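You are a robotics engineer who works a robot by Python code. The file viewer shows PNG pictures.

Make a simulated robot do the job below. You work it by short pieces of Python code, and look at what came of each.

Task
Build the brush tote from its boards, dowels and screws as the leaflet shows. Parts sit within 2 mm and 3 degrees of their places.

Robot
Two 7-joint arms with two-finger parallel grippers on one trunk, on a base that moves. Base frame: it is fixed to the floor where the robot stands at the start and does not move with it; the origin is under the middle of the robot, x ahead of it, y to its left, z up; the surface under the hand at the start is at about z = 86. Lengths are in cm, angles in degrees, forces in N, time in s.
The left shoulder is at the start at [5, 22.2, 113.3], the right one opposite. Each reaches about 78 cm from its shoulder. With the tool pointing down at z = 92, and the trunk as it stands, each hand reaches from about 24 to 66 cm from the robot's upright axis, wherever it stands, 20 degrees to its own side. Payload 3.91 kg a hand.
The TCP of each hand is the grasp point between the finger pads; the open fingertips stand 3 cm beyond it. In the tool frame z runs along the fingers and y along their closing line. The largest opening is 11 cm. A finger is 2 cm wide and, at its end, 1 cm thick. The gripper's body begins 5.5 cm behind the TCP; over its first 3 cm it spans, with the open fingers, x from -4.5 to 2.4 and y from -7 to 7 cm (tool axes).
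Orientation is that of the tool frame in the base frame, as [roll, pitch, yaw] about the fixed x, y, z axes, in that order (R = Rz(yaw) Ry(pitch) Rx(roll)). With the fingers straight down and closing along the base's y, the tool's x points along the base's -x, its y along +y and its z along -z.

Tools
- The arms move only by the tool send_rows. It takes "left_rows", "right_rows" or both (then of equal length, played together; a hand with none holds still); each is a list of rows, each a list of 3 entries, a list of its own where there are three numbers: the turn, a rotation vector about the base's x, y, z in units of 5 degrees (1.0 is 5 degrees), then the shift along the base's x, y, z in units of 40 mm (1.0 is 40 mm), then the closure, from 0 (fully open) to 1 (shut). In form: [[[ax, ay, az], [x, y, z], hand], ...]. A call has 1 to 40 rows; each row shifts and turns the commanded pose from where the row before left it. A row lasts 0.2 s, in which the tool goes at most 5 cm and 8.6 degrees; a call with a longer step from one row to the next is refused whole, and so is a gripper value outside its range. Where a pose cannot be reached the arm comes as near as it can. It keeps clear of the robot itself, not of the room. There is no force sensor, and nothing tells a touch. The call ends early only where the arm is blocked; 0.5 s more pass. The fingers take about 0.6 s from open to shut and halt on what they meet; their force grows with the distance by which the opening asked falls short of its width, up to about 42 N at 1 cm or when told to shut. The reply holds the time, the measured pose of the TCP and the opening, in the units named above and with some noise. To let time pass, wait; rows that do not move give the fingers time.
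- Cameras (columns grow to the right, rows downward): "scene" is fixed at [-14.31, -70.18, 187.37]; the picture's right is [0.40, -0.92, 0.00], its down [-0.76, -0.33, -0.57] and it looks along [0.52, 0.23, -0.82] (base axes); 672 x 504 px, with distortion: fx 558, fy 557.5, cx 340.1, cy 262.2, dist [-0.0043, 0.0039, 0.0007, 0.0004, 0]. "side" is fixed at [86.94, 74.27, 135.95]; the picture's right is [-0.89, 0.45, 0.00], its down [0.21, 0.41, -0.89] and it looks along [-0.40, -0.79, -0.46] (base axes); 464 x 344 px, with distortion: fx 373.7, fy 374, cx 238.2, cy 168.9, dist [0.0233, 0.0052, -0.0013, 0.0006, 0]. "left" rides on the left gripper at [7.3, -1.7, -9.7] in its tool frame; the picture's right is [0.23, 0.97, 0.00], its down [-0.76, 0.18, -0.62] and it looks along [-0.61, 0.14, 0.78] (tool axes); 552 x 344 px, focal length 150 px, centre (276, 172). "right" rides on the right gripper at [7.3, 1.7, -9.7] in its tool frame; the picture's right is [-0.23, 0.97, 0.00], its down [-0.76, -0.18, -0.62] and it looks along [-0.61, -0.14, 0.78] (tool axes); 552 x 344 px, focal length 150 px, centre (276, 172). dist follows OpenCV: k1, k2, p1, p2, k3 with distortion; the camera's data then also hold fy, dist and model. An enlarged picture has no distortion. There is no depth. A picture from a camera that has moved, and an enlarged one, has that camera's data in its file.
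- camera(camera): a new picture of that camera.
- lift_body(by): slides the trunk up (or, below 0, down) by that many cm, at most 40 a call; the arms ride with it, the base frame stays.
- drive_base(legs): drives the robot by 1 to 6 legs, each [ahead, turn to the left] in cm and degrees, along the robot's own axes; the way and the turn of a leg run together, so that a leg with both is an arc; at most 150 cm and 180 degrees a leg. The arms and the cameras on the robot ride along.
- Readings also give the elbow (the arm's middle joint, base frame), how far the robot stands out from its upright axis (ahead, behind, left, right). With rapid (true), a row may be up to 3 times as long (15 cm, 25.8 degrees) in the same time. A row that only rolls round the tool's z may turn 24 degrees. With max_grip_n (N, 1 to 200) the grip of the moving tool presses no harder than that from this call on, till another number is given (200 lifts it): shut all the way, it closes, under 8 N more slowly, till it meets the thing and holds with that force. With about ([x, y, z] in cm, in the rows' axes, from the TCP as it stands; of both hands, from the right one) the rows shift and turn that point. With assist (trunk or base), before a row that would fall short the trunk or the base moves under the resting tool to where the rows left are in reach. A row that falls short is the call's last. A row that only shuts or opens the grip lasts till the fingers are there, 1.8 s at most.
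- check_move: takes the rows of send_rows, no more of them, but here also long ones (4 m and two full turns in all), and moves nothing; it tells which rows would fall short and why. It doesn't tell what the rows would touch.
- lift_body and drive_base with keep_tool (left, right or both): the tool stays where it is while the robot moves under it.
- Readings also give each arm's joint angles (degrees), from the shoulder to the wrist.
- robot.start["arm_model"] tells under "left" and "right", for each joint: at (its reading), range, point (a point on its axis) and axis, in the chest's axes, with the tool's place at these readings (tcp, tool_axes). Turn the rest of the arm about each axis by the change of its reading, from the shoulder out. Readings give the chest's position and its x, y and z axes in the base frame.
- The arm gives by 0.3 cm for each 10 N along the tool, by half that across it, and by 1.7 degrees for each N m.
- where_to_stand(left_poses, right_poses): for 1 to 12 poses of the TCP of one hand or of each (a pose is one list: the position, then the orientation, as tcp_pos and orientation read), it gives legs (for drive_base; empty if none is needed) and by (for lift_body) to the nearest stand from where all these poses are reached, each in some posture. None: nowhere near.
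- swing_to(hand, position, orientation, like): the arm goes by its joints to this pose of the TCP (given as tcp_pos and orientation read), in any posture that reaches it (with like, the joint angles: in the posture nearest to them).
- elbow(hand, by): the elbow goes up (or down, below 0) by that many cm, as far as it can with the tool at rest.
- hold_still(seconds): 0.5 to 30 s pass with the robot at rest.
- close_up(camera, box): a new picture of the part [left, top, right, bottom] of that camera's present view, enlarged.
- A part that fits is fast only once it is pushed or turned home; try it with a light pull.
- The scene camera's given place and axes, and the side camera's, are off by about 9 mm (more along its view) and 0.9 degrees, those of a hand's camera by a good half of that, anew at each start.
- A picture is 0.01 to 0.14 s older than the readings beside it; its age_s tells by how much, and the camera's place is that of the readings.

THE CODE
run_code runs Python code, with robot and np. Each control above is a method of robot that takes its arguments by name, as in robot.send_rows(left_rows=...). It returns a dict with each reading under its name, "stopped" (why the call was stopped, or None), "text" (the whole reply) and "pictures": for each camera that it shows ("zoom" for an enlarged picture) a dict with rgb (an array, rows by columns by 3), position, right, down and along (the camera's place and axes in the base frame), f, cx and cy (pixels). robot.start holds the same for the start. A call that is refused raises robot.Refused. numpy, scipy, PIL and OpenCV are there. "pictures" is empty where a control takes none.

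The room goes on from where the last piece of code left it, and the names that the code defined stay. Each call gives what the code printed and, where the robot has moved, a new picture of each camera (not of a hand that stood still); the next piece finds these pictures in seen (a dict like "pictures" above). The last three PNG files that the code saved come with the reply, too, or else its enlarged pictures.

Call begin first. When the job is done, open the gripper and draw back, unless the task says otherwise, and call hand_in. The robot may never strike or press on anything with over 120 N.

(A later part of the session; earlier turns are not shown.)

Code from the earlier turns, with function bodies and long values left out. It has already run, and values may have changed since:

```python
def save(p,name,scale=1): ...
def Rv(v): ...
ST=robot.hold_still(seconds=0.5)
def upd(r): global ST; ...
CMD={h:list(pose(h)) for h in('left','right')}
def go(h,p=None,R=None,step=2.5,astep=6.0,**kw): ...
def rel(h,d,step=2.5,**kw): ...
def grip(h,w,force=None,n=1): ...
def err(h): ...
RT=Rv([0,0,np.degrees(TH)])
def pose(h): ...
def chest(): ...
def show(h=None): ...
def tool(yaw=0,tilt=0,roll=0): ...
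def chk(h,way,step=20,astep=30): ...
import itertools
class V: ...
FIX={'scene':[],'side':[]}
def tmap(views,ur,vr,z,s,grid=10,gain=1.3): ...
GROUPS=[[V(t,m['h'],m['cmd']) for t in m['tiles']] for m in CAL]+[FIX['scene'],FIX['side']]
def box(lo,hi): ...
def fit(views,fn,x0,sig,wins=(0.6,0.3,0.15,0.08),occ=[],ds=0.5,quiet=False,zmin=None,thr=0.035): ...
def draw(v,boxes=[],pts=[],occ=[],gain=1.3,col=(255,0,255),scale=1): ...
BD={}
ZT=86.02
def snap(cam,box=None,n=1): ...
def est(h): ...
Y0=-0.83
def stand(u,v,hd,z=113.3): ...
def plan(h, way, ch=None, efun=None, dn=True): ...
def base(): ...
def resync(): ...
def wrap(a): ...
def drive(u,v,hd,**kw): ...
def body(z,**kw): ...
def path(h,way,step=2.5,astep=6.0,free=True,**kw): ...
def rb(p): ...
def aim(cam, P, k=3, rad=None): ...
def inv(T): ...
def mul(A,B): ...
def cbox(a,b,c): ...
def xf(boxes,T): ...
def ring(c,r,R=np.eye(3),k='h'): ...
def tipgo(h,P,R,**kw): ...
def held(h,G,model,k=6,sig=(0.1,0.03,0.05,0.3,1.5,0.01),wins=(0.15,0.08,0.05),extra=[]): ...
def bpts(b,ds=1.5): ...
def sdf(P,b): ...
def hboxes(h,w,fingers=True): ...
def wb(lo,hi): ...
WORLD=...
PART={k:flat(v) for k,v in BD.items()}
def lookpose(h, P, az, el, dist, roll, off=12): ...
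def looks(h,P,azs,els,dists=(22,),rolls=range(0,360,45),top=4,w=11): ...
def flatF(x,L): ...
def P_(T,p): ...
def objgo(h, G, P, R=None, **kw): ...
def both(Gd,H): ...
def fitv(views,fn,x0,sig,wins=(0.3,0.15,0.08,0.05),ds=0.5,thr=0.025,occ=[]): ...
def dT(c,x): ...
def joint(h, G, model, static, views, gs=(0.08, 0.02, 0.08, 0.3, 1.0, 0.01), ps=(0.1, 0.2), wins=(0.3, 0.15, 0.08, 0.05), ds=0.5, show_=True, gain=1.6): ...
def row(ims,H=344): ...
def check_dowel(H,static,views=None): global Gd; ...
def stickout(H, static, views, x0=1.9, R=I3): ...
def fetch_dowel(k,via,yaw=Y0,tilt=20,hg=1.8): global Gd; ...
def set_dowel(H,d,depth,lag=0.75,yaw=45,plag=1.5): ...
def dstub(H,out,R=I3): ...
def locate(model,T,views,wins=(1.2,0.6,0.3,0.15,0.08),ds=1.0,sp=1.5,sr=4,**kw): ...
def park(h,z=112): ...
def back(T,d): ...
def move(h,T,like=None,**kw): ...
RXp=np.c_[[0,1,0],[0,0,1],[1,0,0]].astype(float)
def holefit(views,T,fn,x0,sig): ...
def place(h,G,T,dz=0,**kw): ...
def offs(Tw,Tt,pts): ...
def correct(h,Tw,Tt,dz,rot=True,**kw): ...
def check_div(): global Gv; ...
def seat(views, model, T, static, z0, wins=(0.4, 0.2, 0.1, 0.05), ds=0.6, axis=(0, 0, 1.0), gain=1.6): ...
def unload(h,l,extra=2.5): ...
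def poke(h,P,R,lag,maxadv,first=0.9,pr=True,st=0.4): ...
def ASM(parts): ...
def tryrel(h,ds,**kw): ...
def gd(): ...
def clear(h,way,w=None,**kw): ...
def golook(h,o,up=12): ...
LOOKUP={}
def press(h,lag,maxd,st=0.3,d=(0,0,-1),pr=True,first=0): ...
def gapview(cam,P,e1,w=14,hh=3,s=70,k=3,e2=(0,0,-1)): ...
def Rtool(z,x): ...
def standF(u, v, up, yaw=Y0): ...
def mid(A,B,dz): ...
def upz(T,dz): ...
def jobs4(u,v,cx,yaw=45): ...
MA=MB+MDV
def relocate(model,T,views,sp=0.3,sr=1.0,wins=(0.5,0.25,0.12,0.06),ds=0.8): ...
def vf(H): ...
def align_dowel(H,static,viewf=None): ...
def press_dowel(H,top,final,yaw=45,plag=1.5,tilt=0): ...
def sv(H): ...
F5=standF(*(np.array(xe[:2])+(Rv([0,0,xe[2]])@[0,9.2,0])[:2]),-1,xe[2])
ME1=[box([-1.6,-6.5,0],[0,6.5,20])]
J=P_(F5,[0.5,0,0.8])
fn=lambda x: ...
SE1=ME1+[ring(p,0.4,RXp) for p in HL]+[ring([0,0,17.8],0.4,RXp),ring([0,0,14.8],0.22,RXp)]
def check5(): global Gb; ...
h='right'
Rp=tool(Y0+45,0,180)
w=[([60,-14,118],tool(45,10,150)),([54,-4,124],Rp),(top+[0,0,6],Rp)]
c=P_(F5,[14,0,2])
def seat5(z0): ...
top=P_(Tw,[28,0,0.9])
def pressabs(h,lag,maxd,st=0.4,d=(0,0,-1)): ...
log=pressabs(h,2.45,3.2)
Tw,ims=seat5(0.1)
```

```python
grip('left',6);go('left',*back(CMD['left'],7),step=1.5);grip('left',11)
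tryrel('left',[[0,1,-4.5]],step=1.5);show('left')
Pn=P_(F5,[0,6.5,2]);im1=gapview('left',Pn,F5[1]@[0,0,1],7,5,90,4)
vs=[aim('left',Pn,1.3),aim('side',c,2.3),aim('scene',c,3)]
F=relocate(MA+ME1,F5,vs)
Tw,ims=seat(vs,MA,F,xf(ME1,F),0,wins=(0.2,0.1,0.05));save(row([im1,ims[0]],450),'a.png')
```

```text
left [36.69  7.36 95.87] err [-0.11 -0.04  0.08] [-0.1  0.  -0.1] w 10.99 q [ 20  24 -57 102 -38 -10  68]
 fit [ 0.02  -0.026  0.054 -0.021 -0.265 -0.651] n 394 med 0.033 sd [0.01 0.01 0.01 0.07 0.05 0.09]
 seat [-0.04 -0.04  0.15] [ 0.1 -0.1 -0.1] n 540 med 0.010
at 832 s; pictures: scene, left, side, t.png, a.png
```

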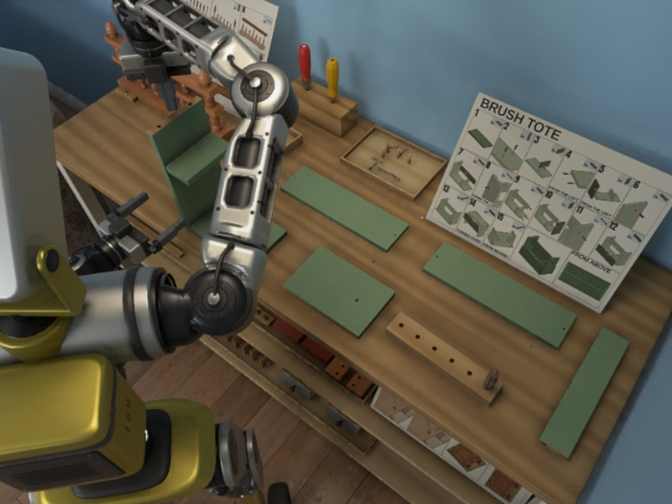

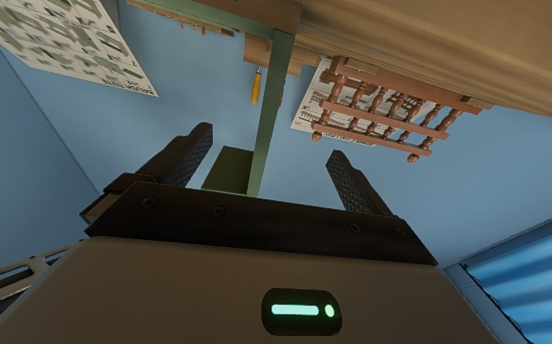

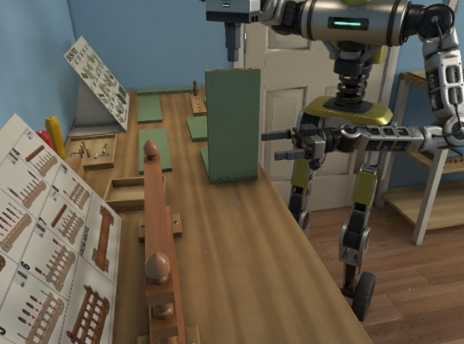

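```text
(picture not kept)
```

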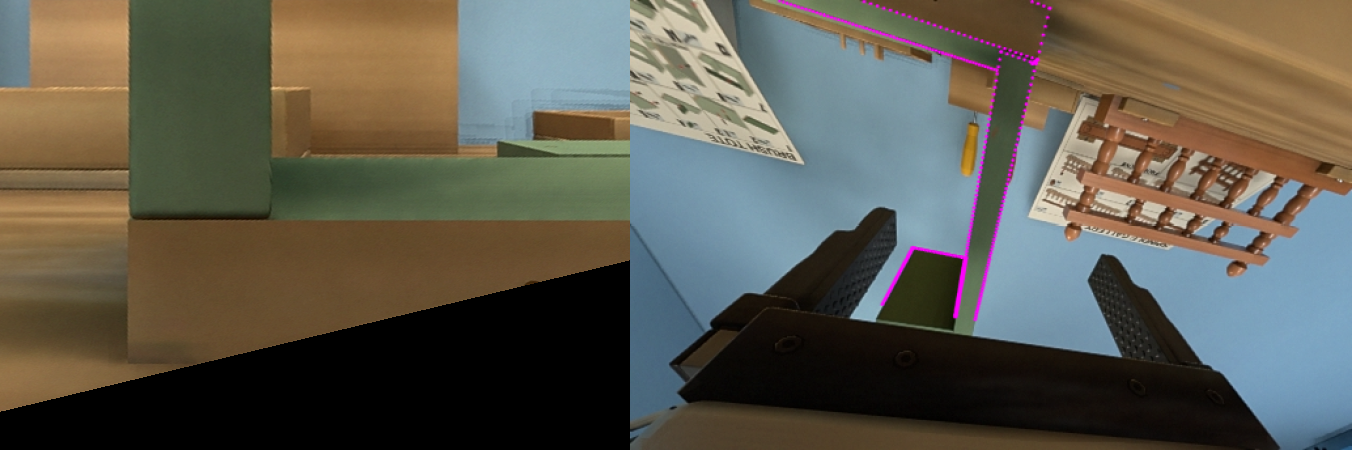

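```python
F=locate(MA+ME1,F5,[aim('side',c,2.3),aim('scene',c,3)],wins=(0.4,0.2,0.1));PART['base']=xf(MA+ME1,F);PART.pop('endA')
save(gapview('side',P_(F,[0,0,0]),F[1]@[0,1,0],15,4,50,6),'b.png')
path('right',[([52,-8,124],Rp),([56,-28,118],tool(30,10,150))])
go('left',[28,16,104]);park('left',118);show()
drive(7.2,-21,52);body(115);show()
H6=P_(F,[0,0,17.8]);Ri=tool(35,20,180)
w=[([80,-18,103],tool(0,20,180)),([62,-20,102],tool(20,20,180)),(H6+[-2,-2,9],Ri),(H6+[-1,-1,4],Ri)]
print(plan('right',w),clear('right',w,1,lim=3),plan('right',[(H6+[0,0,5],tool(35,0,180))]))
```

```text
fit [ 0.024  0.004 -0.494] n 214 med 0.035 sd [0.01 0.01 0.12]
left [  9.64  20.69 118.19] err [0.04 0.01 0.19] [ 0.1  0.1 -0.2] w 10.99 q [110  60 -83 116 -70 107 -30]
right [ 56.   -27.93 117.9 ] err [ 0.    0.07 -0.1 ] [-0.1  0.1 -0.2] w 0.0 q [127  90 -98 114 -84 109  10]
base [  7.2 -21.1  52.3] [[0, -36.81533802742425], [5.554550689941284, 0], [0, 43.015338027424264]]
chest [  7.306 -21.129 114.99 ] [43.0, 29.3, 53.3, 57.8]
left [ 10.29  22.14 110.86] err [0. 0. 0.] [0. 0. 0.] w 10.99 q [110  60 -83 116 -70 107 -30]
right [ 61.74 -20.93 110.82] err [0. 0. 0.] [0. 0. 0.] w 0.0 q [127  90 -97 114 -84 110  10]
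near right {'table': 2.4, 'base': 0.8}
(-99, None, None) 0.8389019943165976 (14.4, array([-51., 119.,  37., 130., -87.,  65.,  77.]), array([ 56., -36., 124.]))
at 847 s; pictures: scene, right, left, side, t.png, b.png
```

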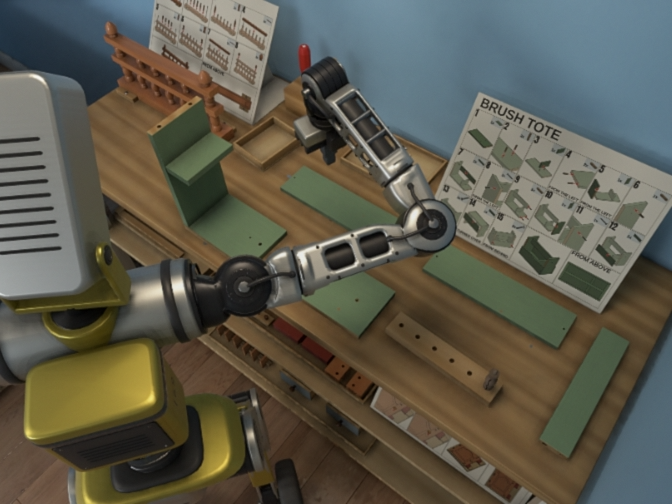

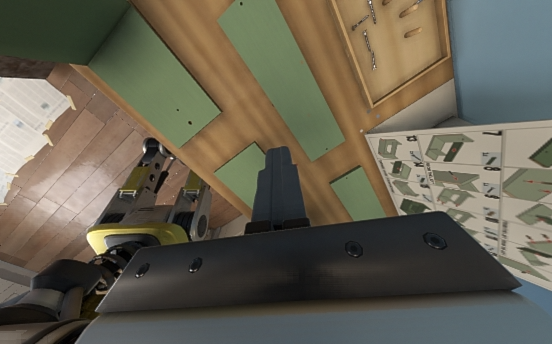

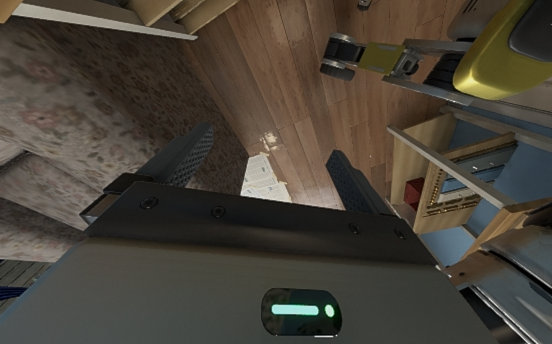

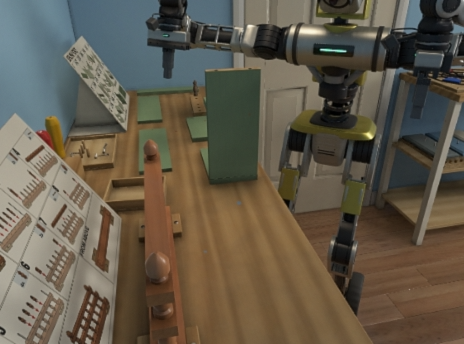

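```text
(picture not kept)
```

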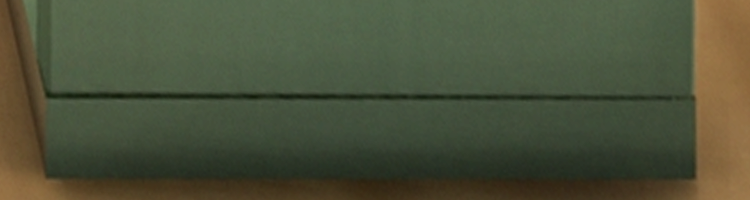

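```python
for z in(115,122):
  for yaw in(-20,0,15):
    Ri=tool(yaw,20,180);s=stand(7.3,-21.1,52.3,z)
    w=[([86.5,-17.3,91.2],tool(0,20,180)),([80,-18,100],tool(0,20,180)),([62,-18,100],tool(0,20,180)),(H6+[0,0,9],Ri),(H6+[-1,0,4],Ri),(H6+[0,0,5],tool(yaw,0,180))]
    print(z,yaw,plan('right',w,s)[:2],round(clear('right',w[2:],1,pr=False,skip=['table']),1))
```

```text
115 -20 (9.1, array([  83.,   64.,  -91.,   53., -102.,   67.,   46.])) 0.8
115 0 (4.7, array([  83.,   64.,  -91.,   53., -102.,   67.,   46.])) 0.8
115 15 (2.1, array([  83.,   64.,  -91.,   53., -102.,   67.,   46.])) 0.8
122 -20 (11.4, array([  61.,   58.,  -64.,   47., -115.,   65.,   43.])) 0.8
122 0 (7.1, array([  61.,   58.,  -64.,   47., -115.,   65.,   43.])) 0.8
122 15 (4.6, array([  61.,   58.,  -64.,   47., -115.,   65.,   43.])) 0.8
at 847 s; pictures: none, as the robot has not moved
```

```python
fetch_dowel(2,[([76,-20,104],tool(5,20,180))])
go('right',[70,-17,104],tool(5,20,180))
u,v,hd=base();drive(u-12*np.cos(np.radians(hd)),v-12*np.sin(np.radians(hd)),hd)
Ri=tool(10,20,180);go('right',H6+[-2,-1,9],Ri);show('right')
SE=MA+SE1
vh=[aim('right',H6,2.5)];fn=lambda x:xf(ME1+[ring([0,0,x[3]],0.4,RXp),ring([0,0,x[4]],x[5],RXp)],mul(dT(H6,[x[0],x[1],0,0,0,x[2]]),F))
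x=fit(vh,fn,[0,0,0,17.8,14.8,0.22],[.3,.3,1,.5,.5,.05],wins=(0.4,0.2,0.1,0.06));save(draw(vh[0],fn(x)),'a.png')
o=looks('left',H6+[0,0,1],[150,165,-170],[20,30],dists=(24,))
```

```text
fit [ 0.013 -0.09  -0.005] n 195 med 0.006 sd [0.01 0.01 0.03]
 fit [ 0.027 -0.102 -0.005] n 50 med 0.005 sd [0.02 0.01 0.01]
dowel top in tool [ 0.385 -0.036  1.898]
w 0.62
 fit [ 0.009 -0.011 -0.004 -0.022  0.466 -0.   ] n 23 med 0.004 sd [0.05 0.02 0.05 0.28 0.93 0.01]
base [ -0.3 -30.4  52.2] [[-12.000000000000002, 0]]
right [ 46.33 -12.05  96.59] err [ 0.06 -0.05 -0.02] [0.2 0.  0.2] w 0.62 q [ 102   55 -106  119 -106   87  107]
 fit [-0.039  0.016  0.213 17.805 14.765  0.165] n 75 med 0.01 sd [0.01 0.02 0.14 0.04 0.03 0.02]
((165, 30, 24, 225), 33.0, np.float64(3.4), array([  64.,   23.,  -91.,  100., -124.,   15.,  -32.]))
((165, 30, 24, 180), 30.5, np.float64(3.3), array([  57.,   21.,  -92.,  108.,    4.,  -26., -123.]))
((165, 20, 24, 225), 33.5, np.float64(2.8), array([ 53.,  23., -88.,  95., -80.,   3., -88.]))
((165, 30, 24, 135), 30.3, np.float64(2.8), array([  81.,    9., -113.,  114.,   -6.,  -48.,  -43.]))
at 863 s; pictures: scene, right, left, side, t.png, a.png
```

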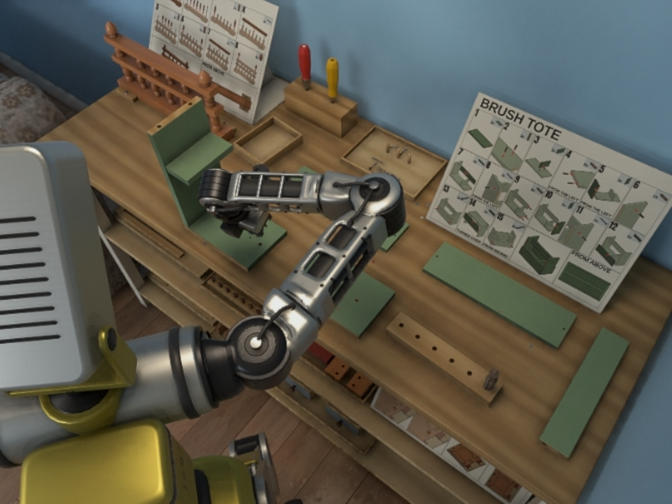

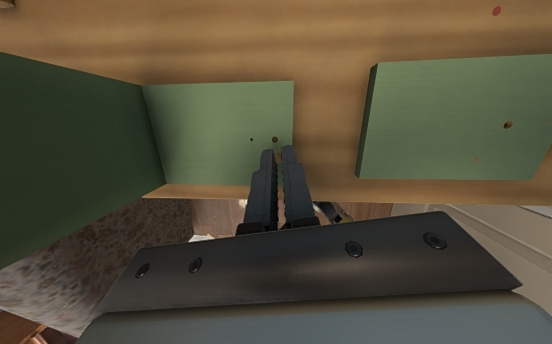

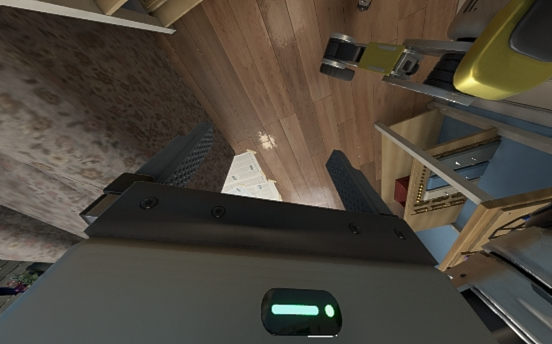

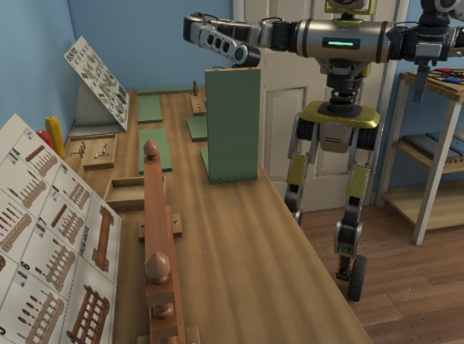

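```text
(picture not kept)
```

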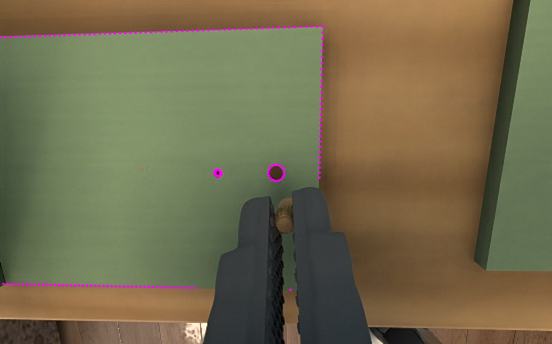

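```python
F=mul(dT(H6,[x[0],x[1],0,0,0,x[2]*0.5]),F);H6=P_(F,[0,0,17.8])
def golook2(h,cands,up=8,bk=5,vias=[[]],lim=1.5):
    for o in cands:
        T=o[5];pre=(T[0]+[0,0,up]-bk*T[1][:,2],T[1])
        for via in vias:
            w=via+[pre,T]
            if clear(h,[CMD[h]]+w,pr=False)>lim and 'every row' in chk(h,w,10,20):
                path(h,w);LOOKUP[h]=pre;print('look',o[1]);return True
    raise RuntimeError('no straight way')
golook2('left',o)
def vf2(H): return lambda:[aim('left',H+[0,0,1],4),aim('right',H,3),aim('right',H+[0,0,2],6)]
d,ims=align_dowel(H6,xf(SE,F),vf2(H6));save(row(ims[:2]),'a.png')
```

```text
look (165, 30, 24, 225)
 joint n 155 med 0.006 hand [ 0.    0.01 -0.03 -0.01 -0.01  0.02] grasp [ 0.02 -0.   -0.05 -0.04  0.62 -0.  ]
 tip-hole [0.085 0.037 0.572] lean [-1.1 -0.4]
 joint n 163 med 0.007 hand [-0.02  0.1  -0.03  0.02 -0.04 -0.03] grasp [ 0.03  0.01 -0.01 -0.03 -0.28 -0.  ]
 tip-hole [0.092 0.029 0.255] lean [-0.9 -0.2]
 joint n 167 med 0.005 hand [-0.03  0.05  0.03  0.06  0.03  0.06] grasp [-0.01  0.   -0.01 -0.04 -0.22 -0.  ]
 tip-hole [-0.034  0.055  0.246] lean [-0.6 -0.3]
at 870 s; pictures: scene, right, left, side, t.png, a.png
```

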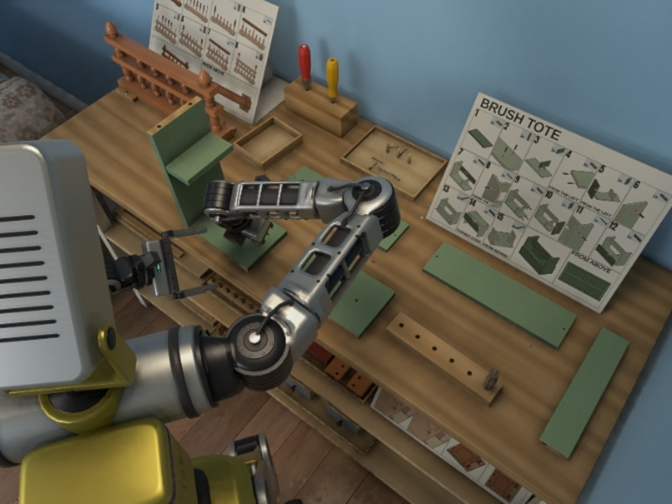

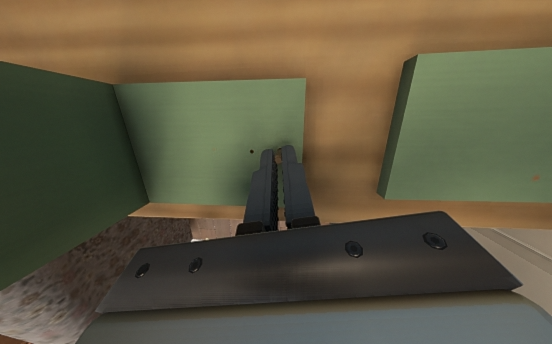

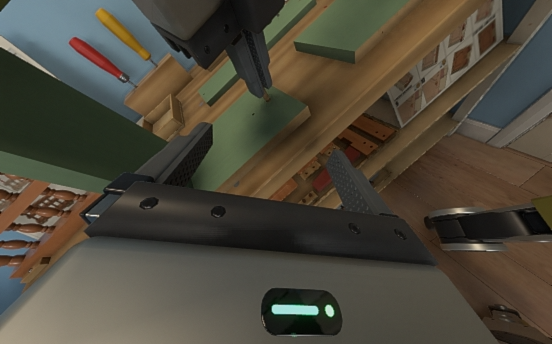

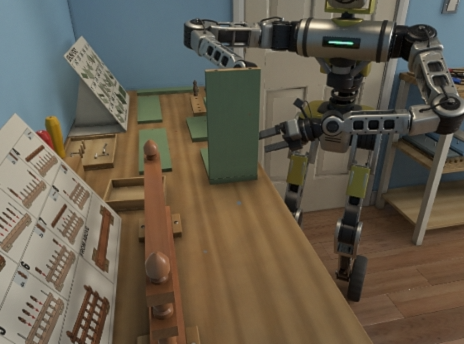

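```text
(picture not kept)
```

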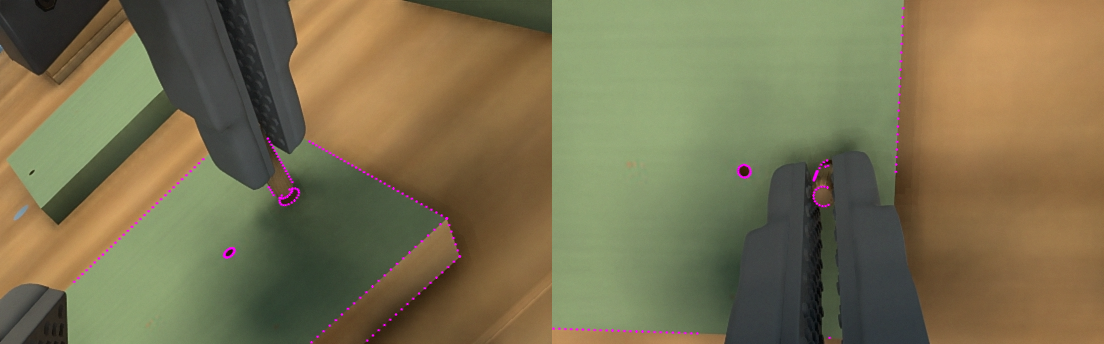

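```python
top=set_dowel(H6,d,0.9,lag=0.5)
sv2=lambda H:[aim('left',H+[0,0,1],4),aim('right',H,4)]
s,ims=stickout(H6,xf(SE,F),sv2(H6),top);assert 2.0<s<2.7
press_dowel(H6,s,1.9,yaw=5,plag=1.7)
F=locate(SE,F,[aim('left',H6,1.5),aim('right',H6,1.5),aim('side',c,2.3)],wins=(0.8,0.4,0.2,0.1));H6=P_(F,[0,0,17.8]);PART['base']=xf(MA+ME1,F)
s,ims=stickout(H6,xf(SE,F),sv2(H6),1.9);save(row(ims),'a.png')
# the right wall, from earlier views: picture of the plane v = const at two guesses
save(np.vstack([tmap(GROUPS[k],(-20,70),(-125,-70),0,8,10) for k in (14,)]),'b.png')
```

```text
(adv,lag) 0.45,-0.15 0.50,0.10 0.72,0.18 0.78,0.42 0.79,0.59
 stands out 2.28 lean [0.4 0.8] n 141 med 0.005
 (adv,lag) 0.53,-0.13 0.56,0.24 0.59,0.61 0.74,0.86 0.88,1.12 0.89,1.51 0.90,1.79
 top now about 1.78 left [-0.24 -0.19 -0.02  0.17 -0.29 -0.12]
 fit [ 0.147 -0.032 -0.5  ] n 258 med 0.04 sd [0.01 0.01 0.06]
 stands out 1.93 lean [-0.1 -0.4] n 175 med 0.004
at 884 s; pictures: scene, right, side, t.png, a.png, b.png
```

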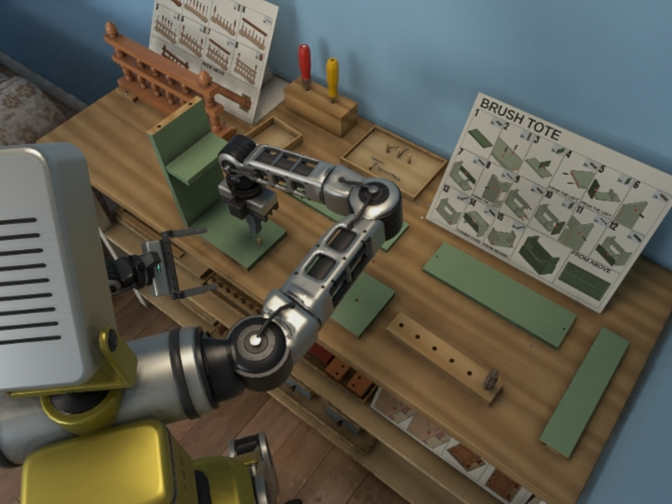

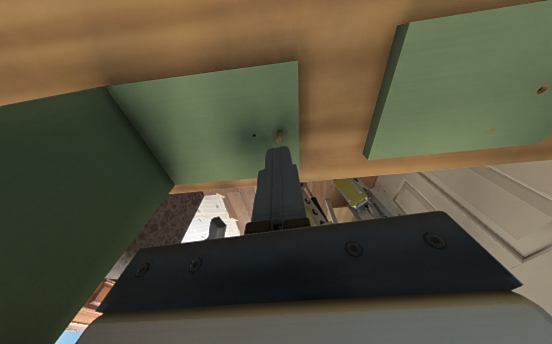

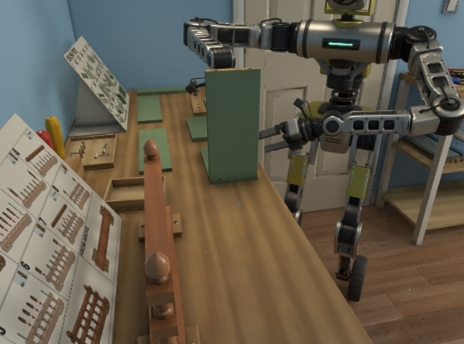

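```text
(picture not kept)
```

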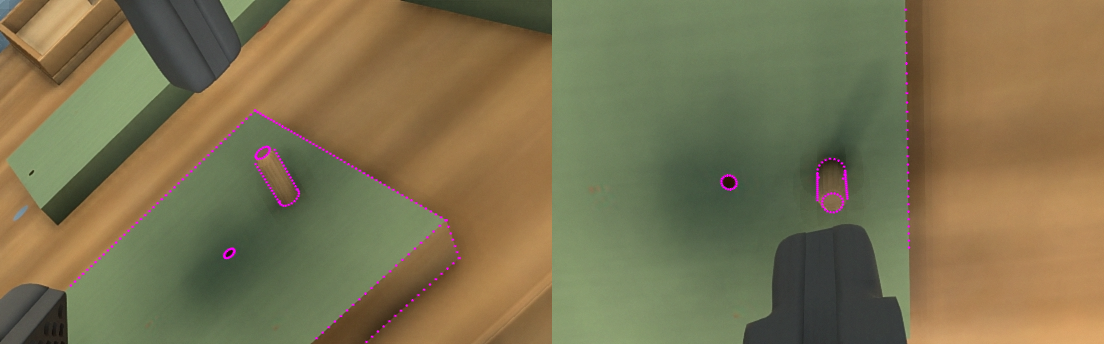

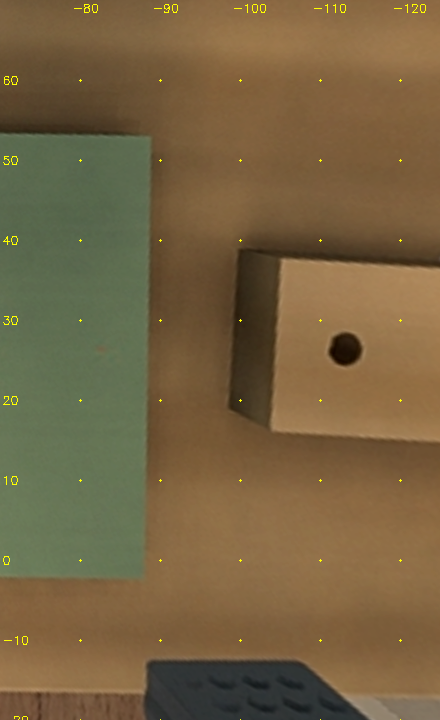

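```python
vS=snap('side')
print(vS.on(350,207,z=0),vS.on(275,214,z=0))
save(np.hstack([tmap(GROUPS[0],(-40,60),(-130,-60),0,6,10),tmap(vS,(-40,60),(-130,-60),0,6,10),tmap(FIX['scene'],(36,96),(-100,-70),ZT,10,5)]),'b.png')
```

```text
[-51.279 -89.589   0.   ] [ -1.359 -93.813   0.   ]
at 884 s; pictures: b.png
```

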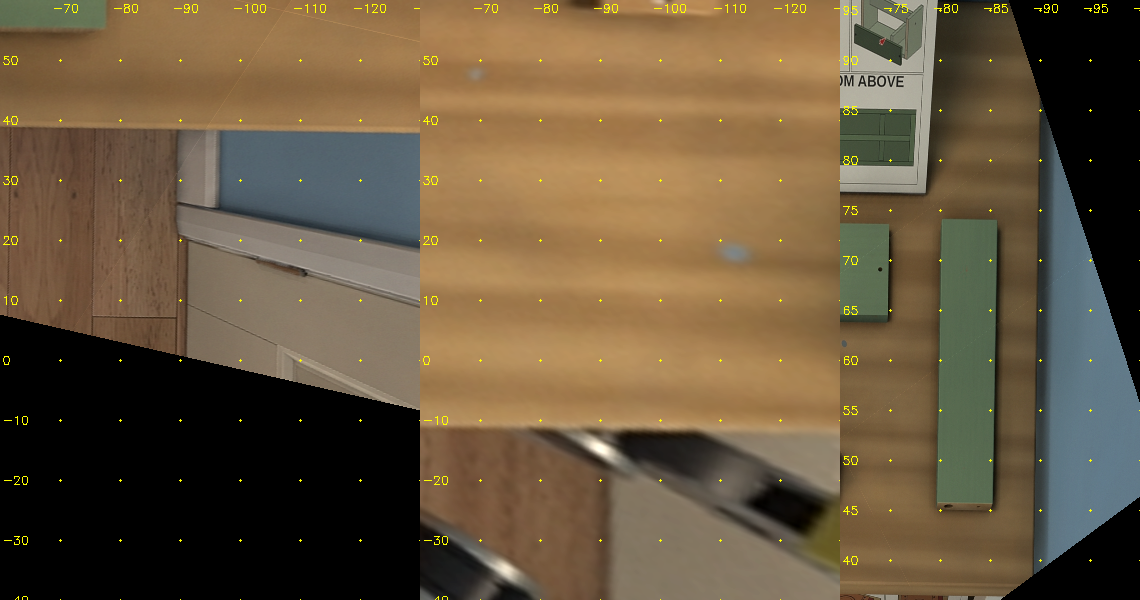

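```python
PART['base']=xf(MA+ME1+[box([0,-.4,17.4],[1.95,.4,18.2])],F)
go('left',*LOOKUP['left']);path('right',[([52,-18,104],tool(10,0,150))]);park('left');park('right');show()
drive(6.5,-34,0)
xr=BD['rail'];Tr0=(np.array([xr[0],xr[1],ZT+0.8]),Rv([0,0,xr[2]]));MR=cbox(28,5.6,1.6)
grip('right',6.8)
for ro in(180,0):
    Rr=tool(xr[2],0,ro);pr=P_(Tr0,[-1,0,2.45]);w=[(pr+[0,4,16],Rr),(pr+[0,0,5],Rr),(pr,Rr)]
    print(ro,plan('right',w,efun=lambda E:(E[:,1]+82)*3),clear('right',w,6.8,skip=['rail','table']),chk('right',w))
```

```text
left [  2.74  12.8  111.95] err [-0.01  0.08 -0.04] [-0.3  0.1 -0. ] w 10.99 q [109  59 -81 115 -69 109 -30]
right [ 40.57 -16.66 111.92] err [-0.11  0.06 -0.08] [ 0.  -0.3  0. ] w 0.0 q [112  58 -84 116 -68 107 -29]
base [  6.9 -34.   -0.1] [[0, -79.56328373649073], [7.708652698554935, 0], [0, 27.36328373649073]]
180 (22.4, array([119.,  -0., 123.,  63.,  48.,  78., -48.]), array([ 38., -58., 129.])) 2.3543678936934853 every row is in reach
0 (22.4, array([119.,  -0., 123.,  63.,  48.,  78., 132.]), array([ 38., -58., 129.])) 2.350267953989917 right hand would fall short: row 4, 5 (row 4: joint 7 at its end (1 is at the shoulder); short by 9.2 cm and 0.0 degrees; another posture of the arm reaches the last pose; with assist the robot looks for a place from which the rows are in reach)
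at 907 s; pictures: scene, right, left, side
```

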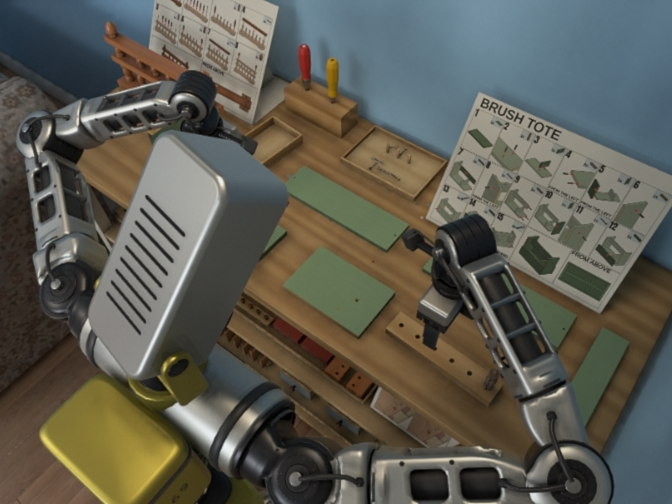

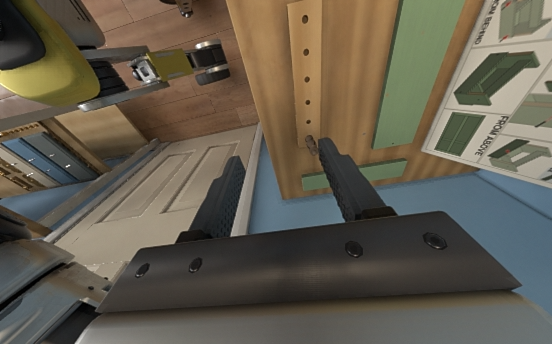

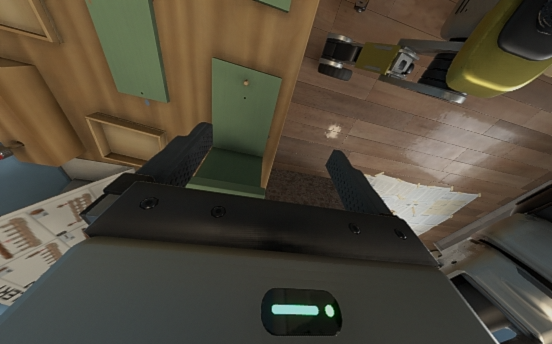

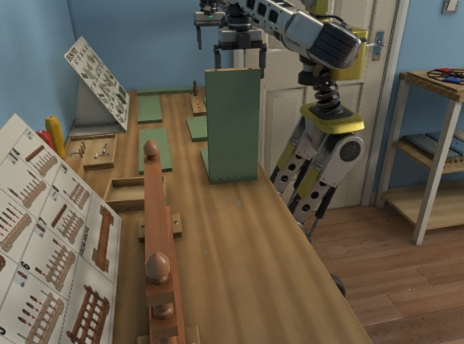

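```python
def elb(h): return RT.T@np.array(ST[h+'_elbow'])
print(ST['stands out'],elb('right'))
LOAD={'left':[],'right':[]}
def armpts(h):
    T=pose(h);P=np.vstack([bpts(b) for b in hboxes(h,ST[h+'_grip_width'])+[b for b in LOAD[h] if len(b)==3]])@T[1].T+T[0]
    Wr=T[0]-19*T[1][:,2];El=elb(h);c,Rc=chest();Sh=c+Rc@[5,22.2*(1 if h=='left' else -1),0]
    C=np.vstack([Wr+np.linspace(0,1,8)[:,None]*(El-Wr),El+np.linspace(0,1,8)[:,None]*(Sh-El)]);return P,C
def sweep(legs):
    u,v,hd=base();T0=(np.array([u,v,0]),Rv([0,0,hd]));res={};pts=[armpts(h) for h in CMD]
    obst={k:[b] for k,b in WORLD.items() if k!='body'};obst.update(PART)
    for d,a in legs:
        n=int(max(abs(d)/3,abs(a)/4))+1
        for i in range(n):
            hd+=a/n/2;u+=d/n*np.cos(np.radians(hd));v+=d/n*np.sin(np.radians(hd));hd+=a/n/2
            D=mul((np.array([u,v,0]),Rv([0,0,hd])),inv(T0))
            for P,C in pts:
                P=P@D[1].T+D[0];C=C@D[1].T+D[0]
                for k,B in obst.items():
                    for b in B:
                        if len(b)==3: res[k]=min(res.get(k,99),sdf(P,b).min(),sdf(C,b).min()-6)
    k=min(res,key=res.get);return res[k],k
def drive(u,v,hd,lim=2.0,**kw):
    u0,v0,h0=base();d=np.hypot(u-u0,v-v0);opts=[]
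    if d>0.7:
        a0=np.degrees(np.arctan2(v-v0,u-u0))
        for a,dd in((a0,d),(a0+180,-d)): opts.append([[0,float(wrap(a-h0))],[float(dd),0],[0,float(wrap(hd-a))]])
    else: opts=[[[0,float(wrap(hd-h0))]]]
    opts.sort(key=lambda L:sum(abs(l[1]) for l in L));info=[]
    for legs in opts:
        legs=[l for l in legs if abs(l[0])+abs(l[1])>0.3];s=sweep(legs);info.append((np.round(legs).tolist(),round(s[0],1),s[1]))
        if s[0]>lim:
            r=upd(robot.drive_base(legs=legs,**kw));resync();print('base',np.round(base(),1),info[-1]);return r
    raise RuntimeError(str(info))
r=upd(robot.elbow(hand='right',by=12));print(ST['stands out'],elb('right'));show('right')
Rr=tool(xr[2],0,180);pr=P_(Tr0,[-1,0,2.45])
for p in([52,-62,108],[56,-72,105],pr+[0,4,16],pr+[0,0,6]):
    go('right',p,Rr);print(np.round(elb('right')),ST['stands out'])
v=aim('right',Tr0[0],1.5);Tr0=locate(MR,Tr0,[v],wins=(0.4,0.2,0.1));save(draw(v,xf(MR,Tr0)),'a.png')
```

```text
[43.0, 29.3, 53.3, 52.9] [ 27.66  -80.553 121.75 ]
[43.0, 29.3, 53.3, 51.1] [ 21.966 -77.923 133.36 ]
right [ 42.79 -57.73 111.9 ] err [-0.07  0.08 -0.02] [0. 0. 0.] w 6.76 q [ 154   49 -137  116  -53   83  -42]
[ 28. -78. 128.] [55.1, 29.3, 53.3, 51.3]
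[ 28. -80. 124.] [59.2, 29.3, 53.3, 52.3]
[ 29. -79. 124.] [61.1, 29.3, 53.3, 51.9]
[ 29. -80. 119.] [61.1, 29.3, 53.3, 54.0]
 fit [0.146 0.112 0.316] n 27 med 0.012 sd [0.05 0.02 0.13]
at 916 s; pictures: scene, right, side, t.png, a.png
```

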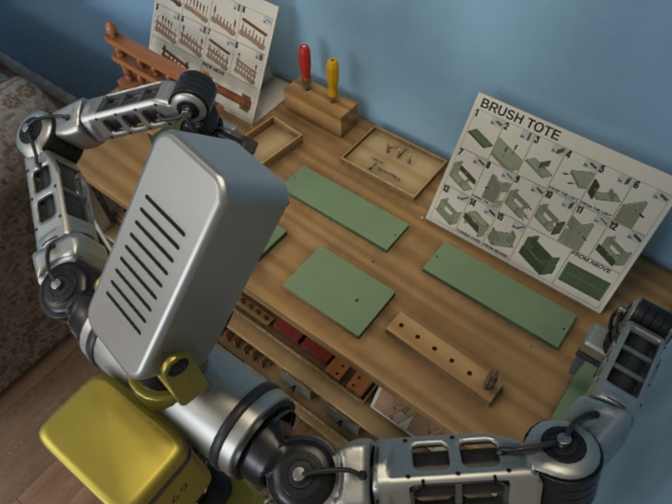

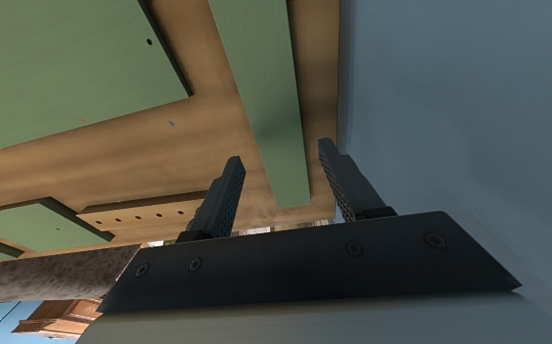

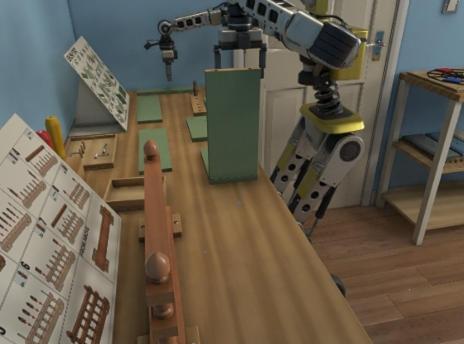

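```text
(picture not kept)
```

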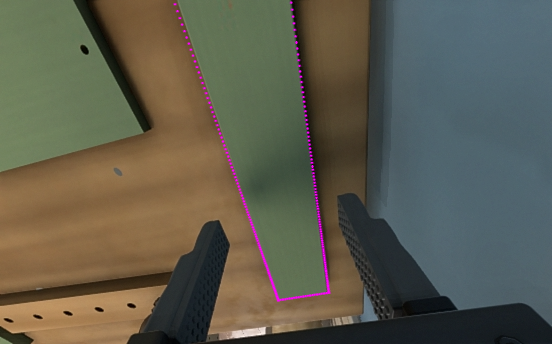

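```python
h='right';Rr=Tr0[1]@tool(0,0,180);pr=P_(Tr0,[0,0,2.45]);go(h,pr+[0,0,5],Rr);go(h,pr,Rr,step=1.2);print(grip(h,0))
Gr=mul(inv(est(h)),Tr0);rel(h,[0,0.5,3],step=1,free=False);rel(h,[-2,4,13],free=False);del PART['rail'];LOAD[h]=xf(MR,Gr)
go(h,[52,-62,106],free=False);show(h)
res=[]
for end in(1,-1):
  GLo=(np.array([end*(14-5.5+0.3),1.5,0]),Rtool([-end,0,0],[0,1,0]))
  for yaw,pit,px in itertools.product((60,90,120),(0,20,40),([40,-10,104],[44,-8,104],[38,-12,100])):
    Ro=Rv([0,0,yaw])@Rv([0,-pit,0])@Rv([0,0,0 if end>0 else 180]);To=(rb(px),Ro)
    Tr=mul(To,inv(Gr));Tl=mul(To,GLo)
    a=plan('right',[Tr]);b=plan('left',[back(Tl,11),Tl]);res.append((min(a[0],b[0]),end,yaw,pit,px,a[1],b[1],To,GLo))
res.sort(key=lambda x:-x[0])
for r_ in res[:6]: print(r_[:7],round(clear('left',[back(mul(r_[7],r_[8]),12)],5,other=False,pr=False),1))
```

```text
5.44
right [ 52.06 -61.95 105.97] err [ 0.06  0.05 -0.03] [-0.2 -0.1 -0.1] w 5.44 q [ 123   53 -116   97  -71   88   41]
(43.2, -1, 90, 20, [44, -8, 104], array([ 112.,   38., -102.,  100.,  118.,  -72.,  -32.]), array([ 64.,  51., -51.,  99., -50.,  64.,  36.])) 4.4
(40.5, -1, 90, 40, [44, -8, 104], array([ 84.,  48., -72., 103., 112., -71., -36.]), array([109.,  46., -90.,  94., -43.,  64.,  46.])) 17.1
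(39.6, 1, 90, 40, [44, -8, 104], array([ 83.,  48., -72., 104., -68.,  71., -36.]), array([  90.,   46.,  -63.,  102.,  -58.,   73., -121.])) 16.5
(35.6, 1, 90, 20, [44, -8, 104], array([ 112.,   38., -102.,  100.,  -62.,   71.,  -32.]), array([  47.,   43.,  -26.,  107.,  -65.,   74., -132.])) 4.5
(34.3, -1, 90, 0, [40, -10, 104], array([ 123.,   30., -111.,  106.,  117.,  -81.,  -22.]), array([ 21.,  27.,  -9., 105., -65.,  75.,  31.])) -0.4
(33.1, -1, 90, 20, [40, -10, 104], array([102.,  46., -87., 111., 110., -80., -24.]), array([ 47.,  42., -27., 110., -67.,  72.,  51.])) 6.5
at 924 s; pictures: scene, right, side
```

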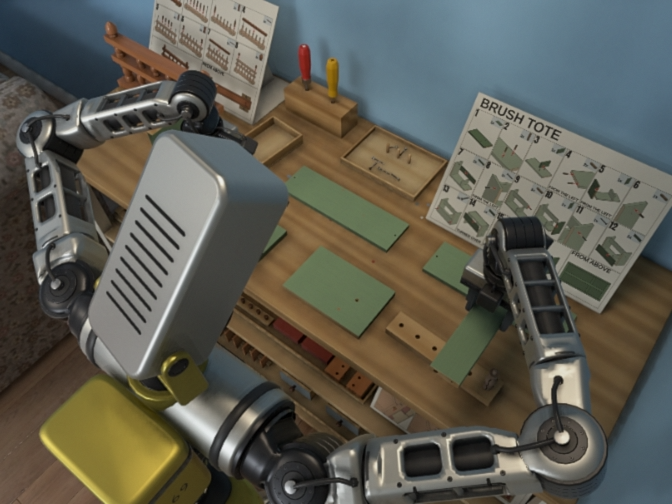

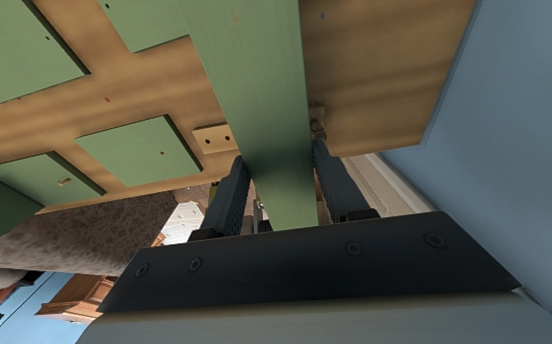

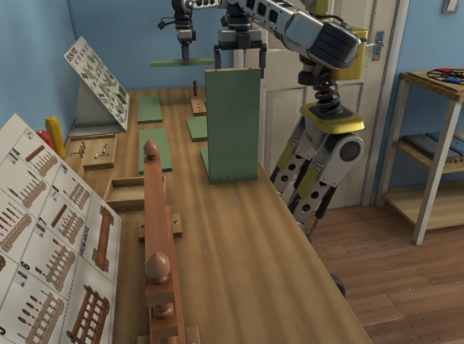

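```python
def armclear(h):
    P,C=armpts(h);obst={k:[b] for k,b in WORLD.items() if k!='body'};obst.update(PART)
    res={k:min(sdf(C,b).min()-5.5 for b in B if len(b)==3) for k,B in obst.items()};k=min(res,key=res.get);return round(res[k],1),k
_,end,_,_,_,qa,qb,To,GLo=res[2];Tr=mul(To,inv(Gr));Tl=mul(To,GLo)
grip('left',4.5)
w=[([42,-14,120],tool(0,0,-60)),back(Tl,14)];print(clear('left',[CMD['left']]+w,lim=4),chk('left',w))
path('left',w[:1]);print(armclear('left'));path('left',w[1:]);print(armclear('left'))
print(clear('right',[CMD['right'],Tr],load=LOAD['right'],lim=3));go('right',*Tr,free=False);show()
Tw=mul(est('right'),Gr)
vs=[aim('left',P_(Tw,[14,0,0]),3),aim('right',To[0],1.2),aim('scene',To[0],4)]
MRh=MR+[ring([14,1.5,0],0.4,RXp),ring([14,-1.5,0],0.14,RXp)]
Tw,Gr,ims=joint('right',Gr,MRh,[],vs,gs=(0.15,0.05,0.15,0.3,1,0.3),ps=(0.05,0.1))
save(row(ims),'a.png')
```

```text
7.958642357929018 every row is in reach
(np.float64(13.7), 'base')
(np.float64(3.5), 'base')
4.6252254049357235
left [ 49.44 -24.52 118.55] err [ 0.03  0.06 -0.08] [0.2 0.1 0. ] w 4.47 q [ 101   51  -75  100  -49   71 -126]
right [ 51.08 -43.77 105.76] err [ 0.17 -0.03 -0.  ] [ 0.   0.1 -0. ] w 5.44 q [102  50 -96 103 -56  60 -44]
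 joint n 183 med 0.009 hand [-0.02 -0.03  0.02  0.02 -0.02  0.05] grasp [-0.13  0.07  0.02  0.15  0.1   0.01]
at 933 s; pictures: scene, right, left, side, t.png, a.png
```

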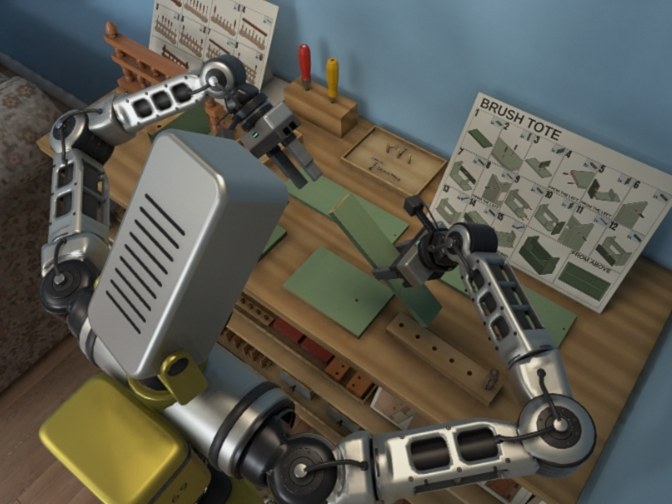

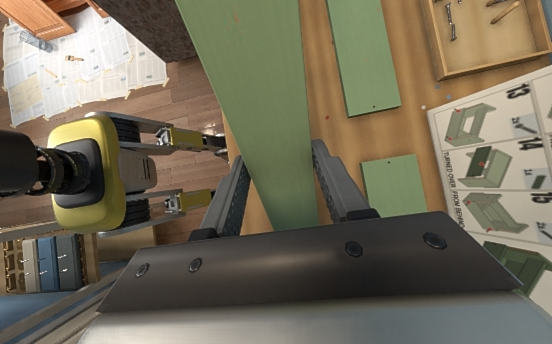

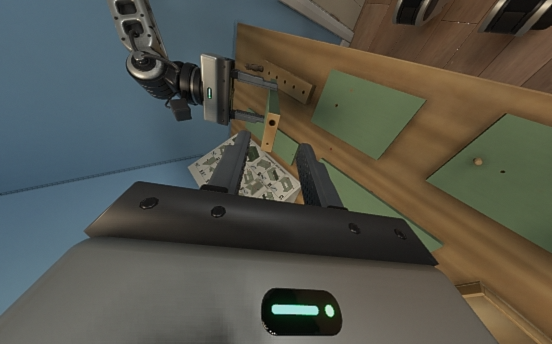

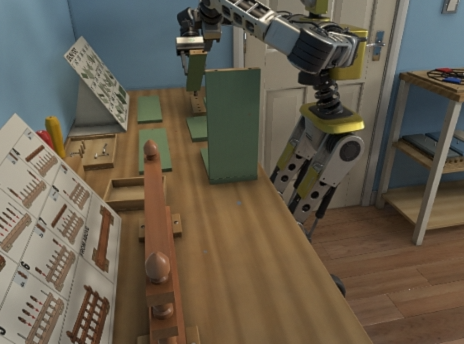

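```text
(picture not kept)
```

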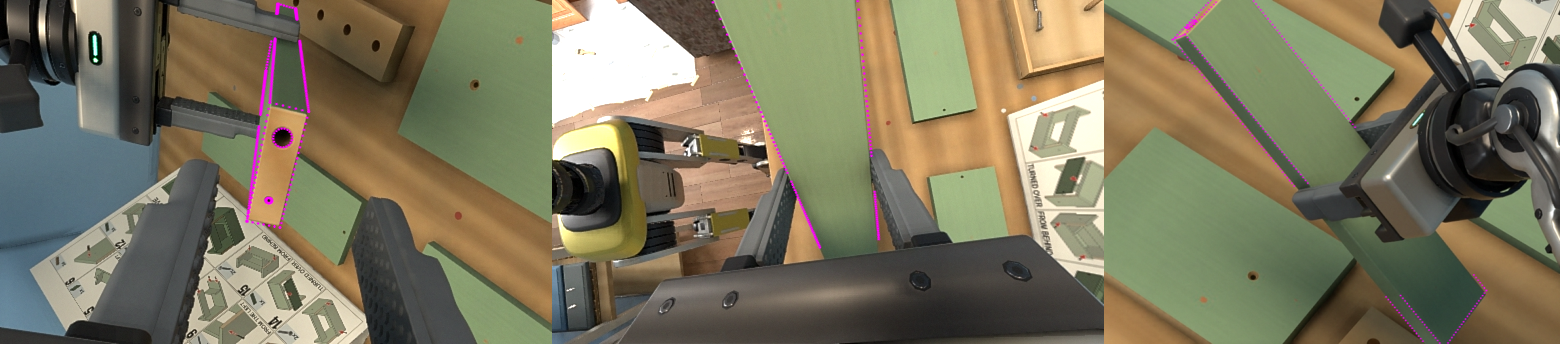

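```python
Tl=mul(Tw,GLo);go('left',*back(Tl,10));go('left',*back(Tl,1),step=1.5);go('left',*Tl,step=0.4,free=False);show()
print(grip('left',0));show()
GrL=mul(inv(est('left')),mul(est('right'),Gr))
grip('right',7.5);go('right',*back(CMD['right'],7),step=1.5);rel('right',[0,-6,4]);LOAD['right']=[];LOAD['left']=xf(MR,GrL);show()
print(GrL);save(draw(aim('left',P_(est('left'),[0,0,0]),1.5),xf(MR,mul(est('left'),GrL))),'a.png')
```

```text
left [ 49.46 -35.47 109.66] err [-0.11  0.01  0.06] [-0.1 -0.2  0.1] w 4.47 q [  96   38  -85  104  -62   52 -119]
right [ 51.09 -43.78 105.76] err [ 0.18 -0.04 -0.  ] [ 0.   0.  -0.3] w 5.44 q [102  50 -96 103 -56  60 -43]
1.6
left [ 49.47 -35.49 109.67] err [-0.1  -0.02  0.07] [-0.2 -0.1  0.2] w 1.6 q [  96   38  -85  104  -61   52 -119]
right [ 51.09 -43.78 105.74] err [ 0.18 -0.04 -0.02] [ 0.   0.  -0.3] w 5.44 q [102  50 -96 103 -56  60 -43]
left [ 49.5  -35.49 109.59] err [-0.07 -0.01 -0.01] [0.2 0.1 0.1] w 1.6 q [  96   37  -85  104  -61   52 -119]
right [ 50.94 -54.21 115.05] err [ 0.05  0.04 -0.07] [ 0.   0.1 -0.1] w 7.47 q [111  60 -90  94 -46  82 -52]
(array([-1.573,  0.112,  8.829]), array([[-0.005,  1.   ,  0.004],
       [-0.003,  0.004, -1.   ],
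       [-1.   , -0.005,  0.003]]))
at 941 s; pictures: scene, right, left, side, t.png, a.png
```

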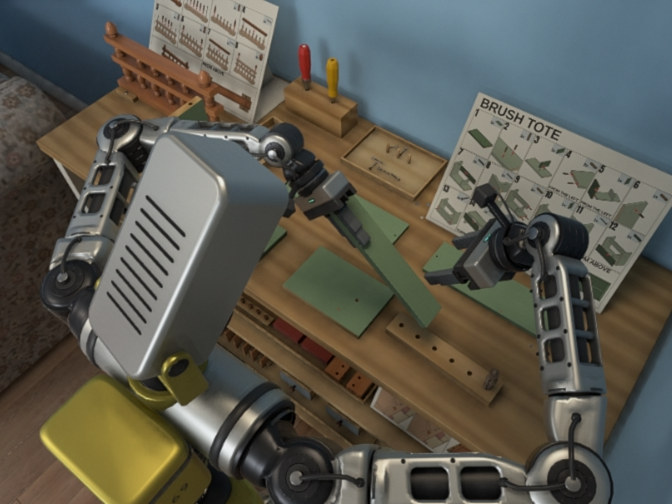

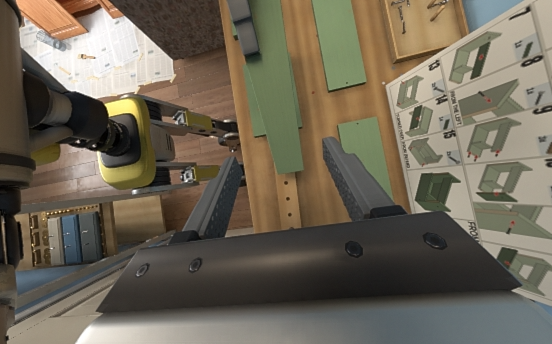

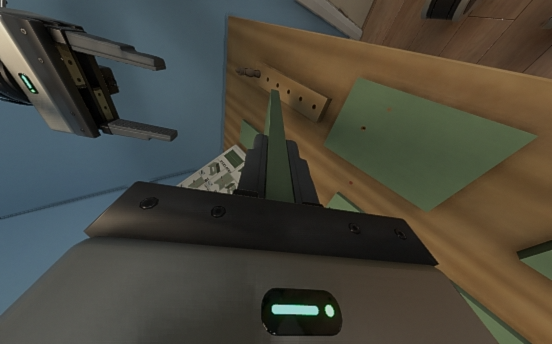

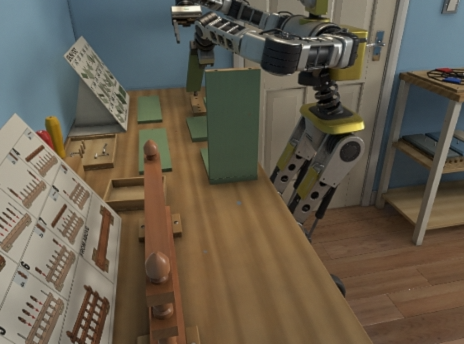

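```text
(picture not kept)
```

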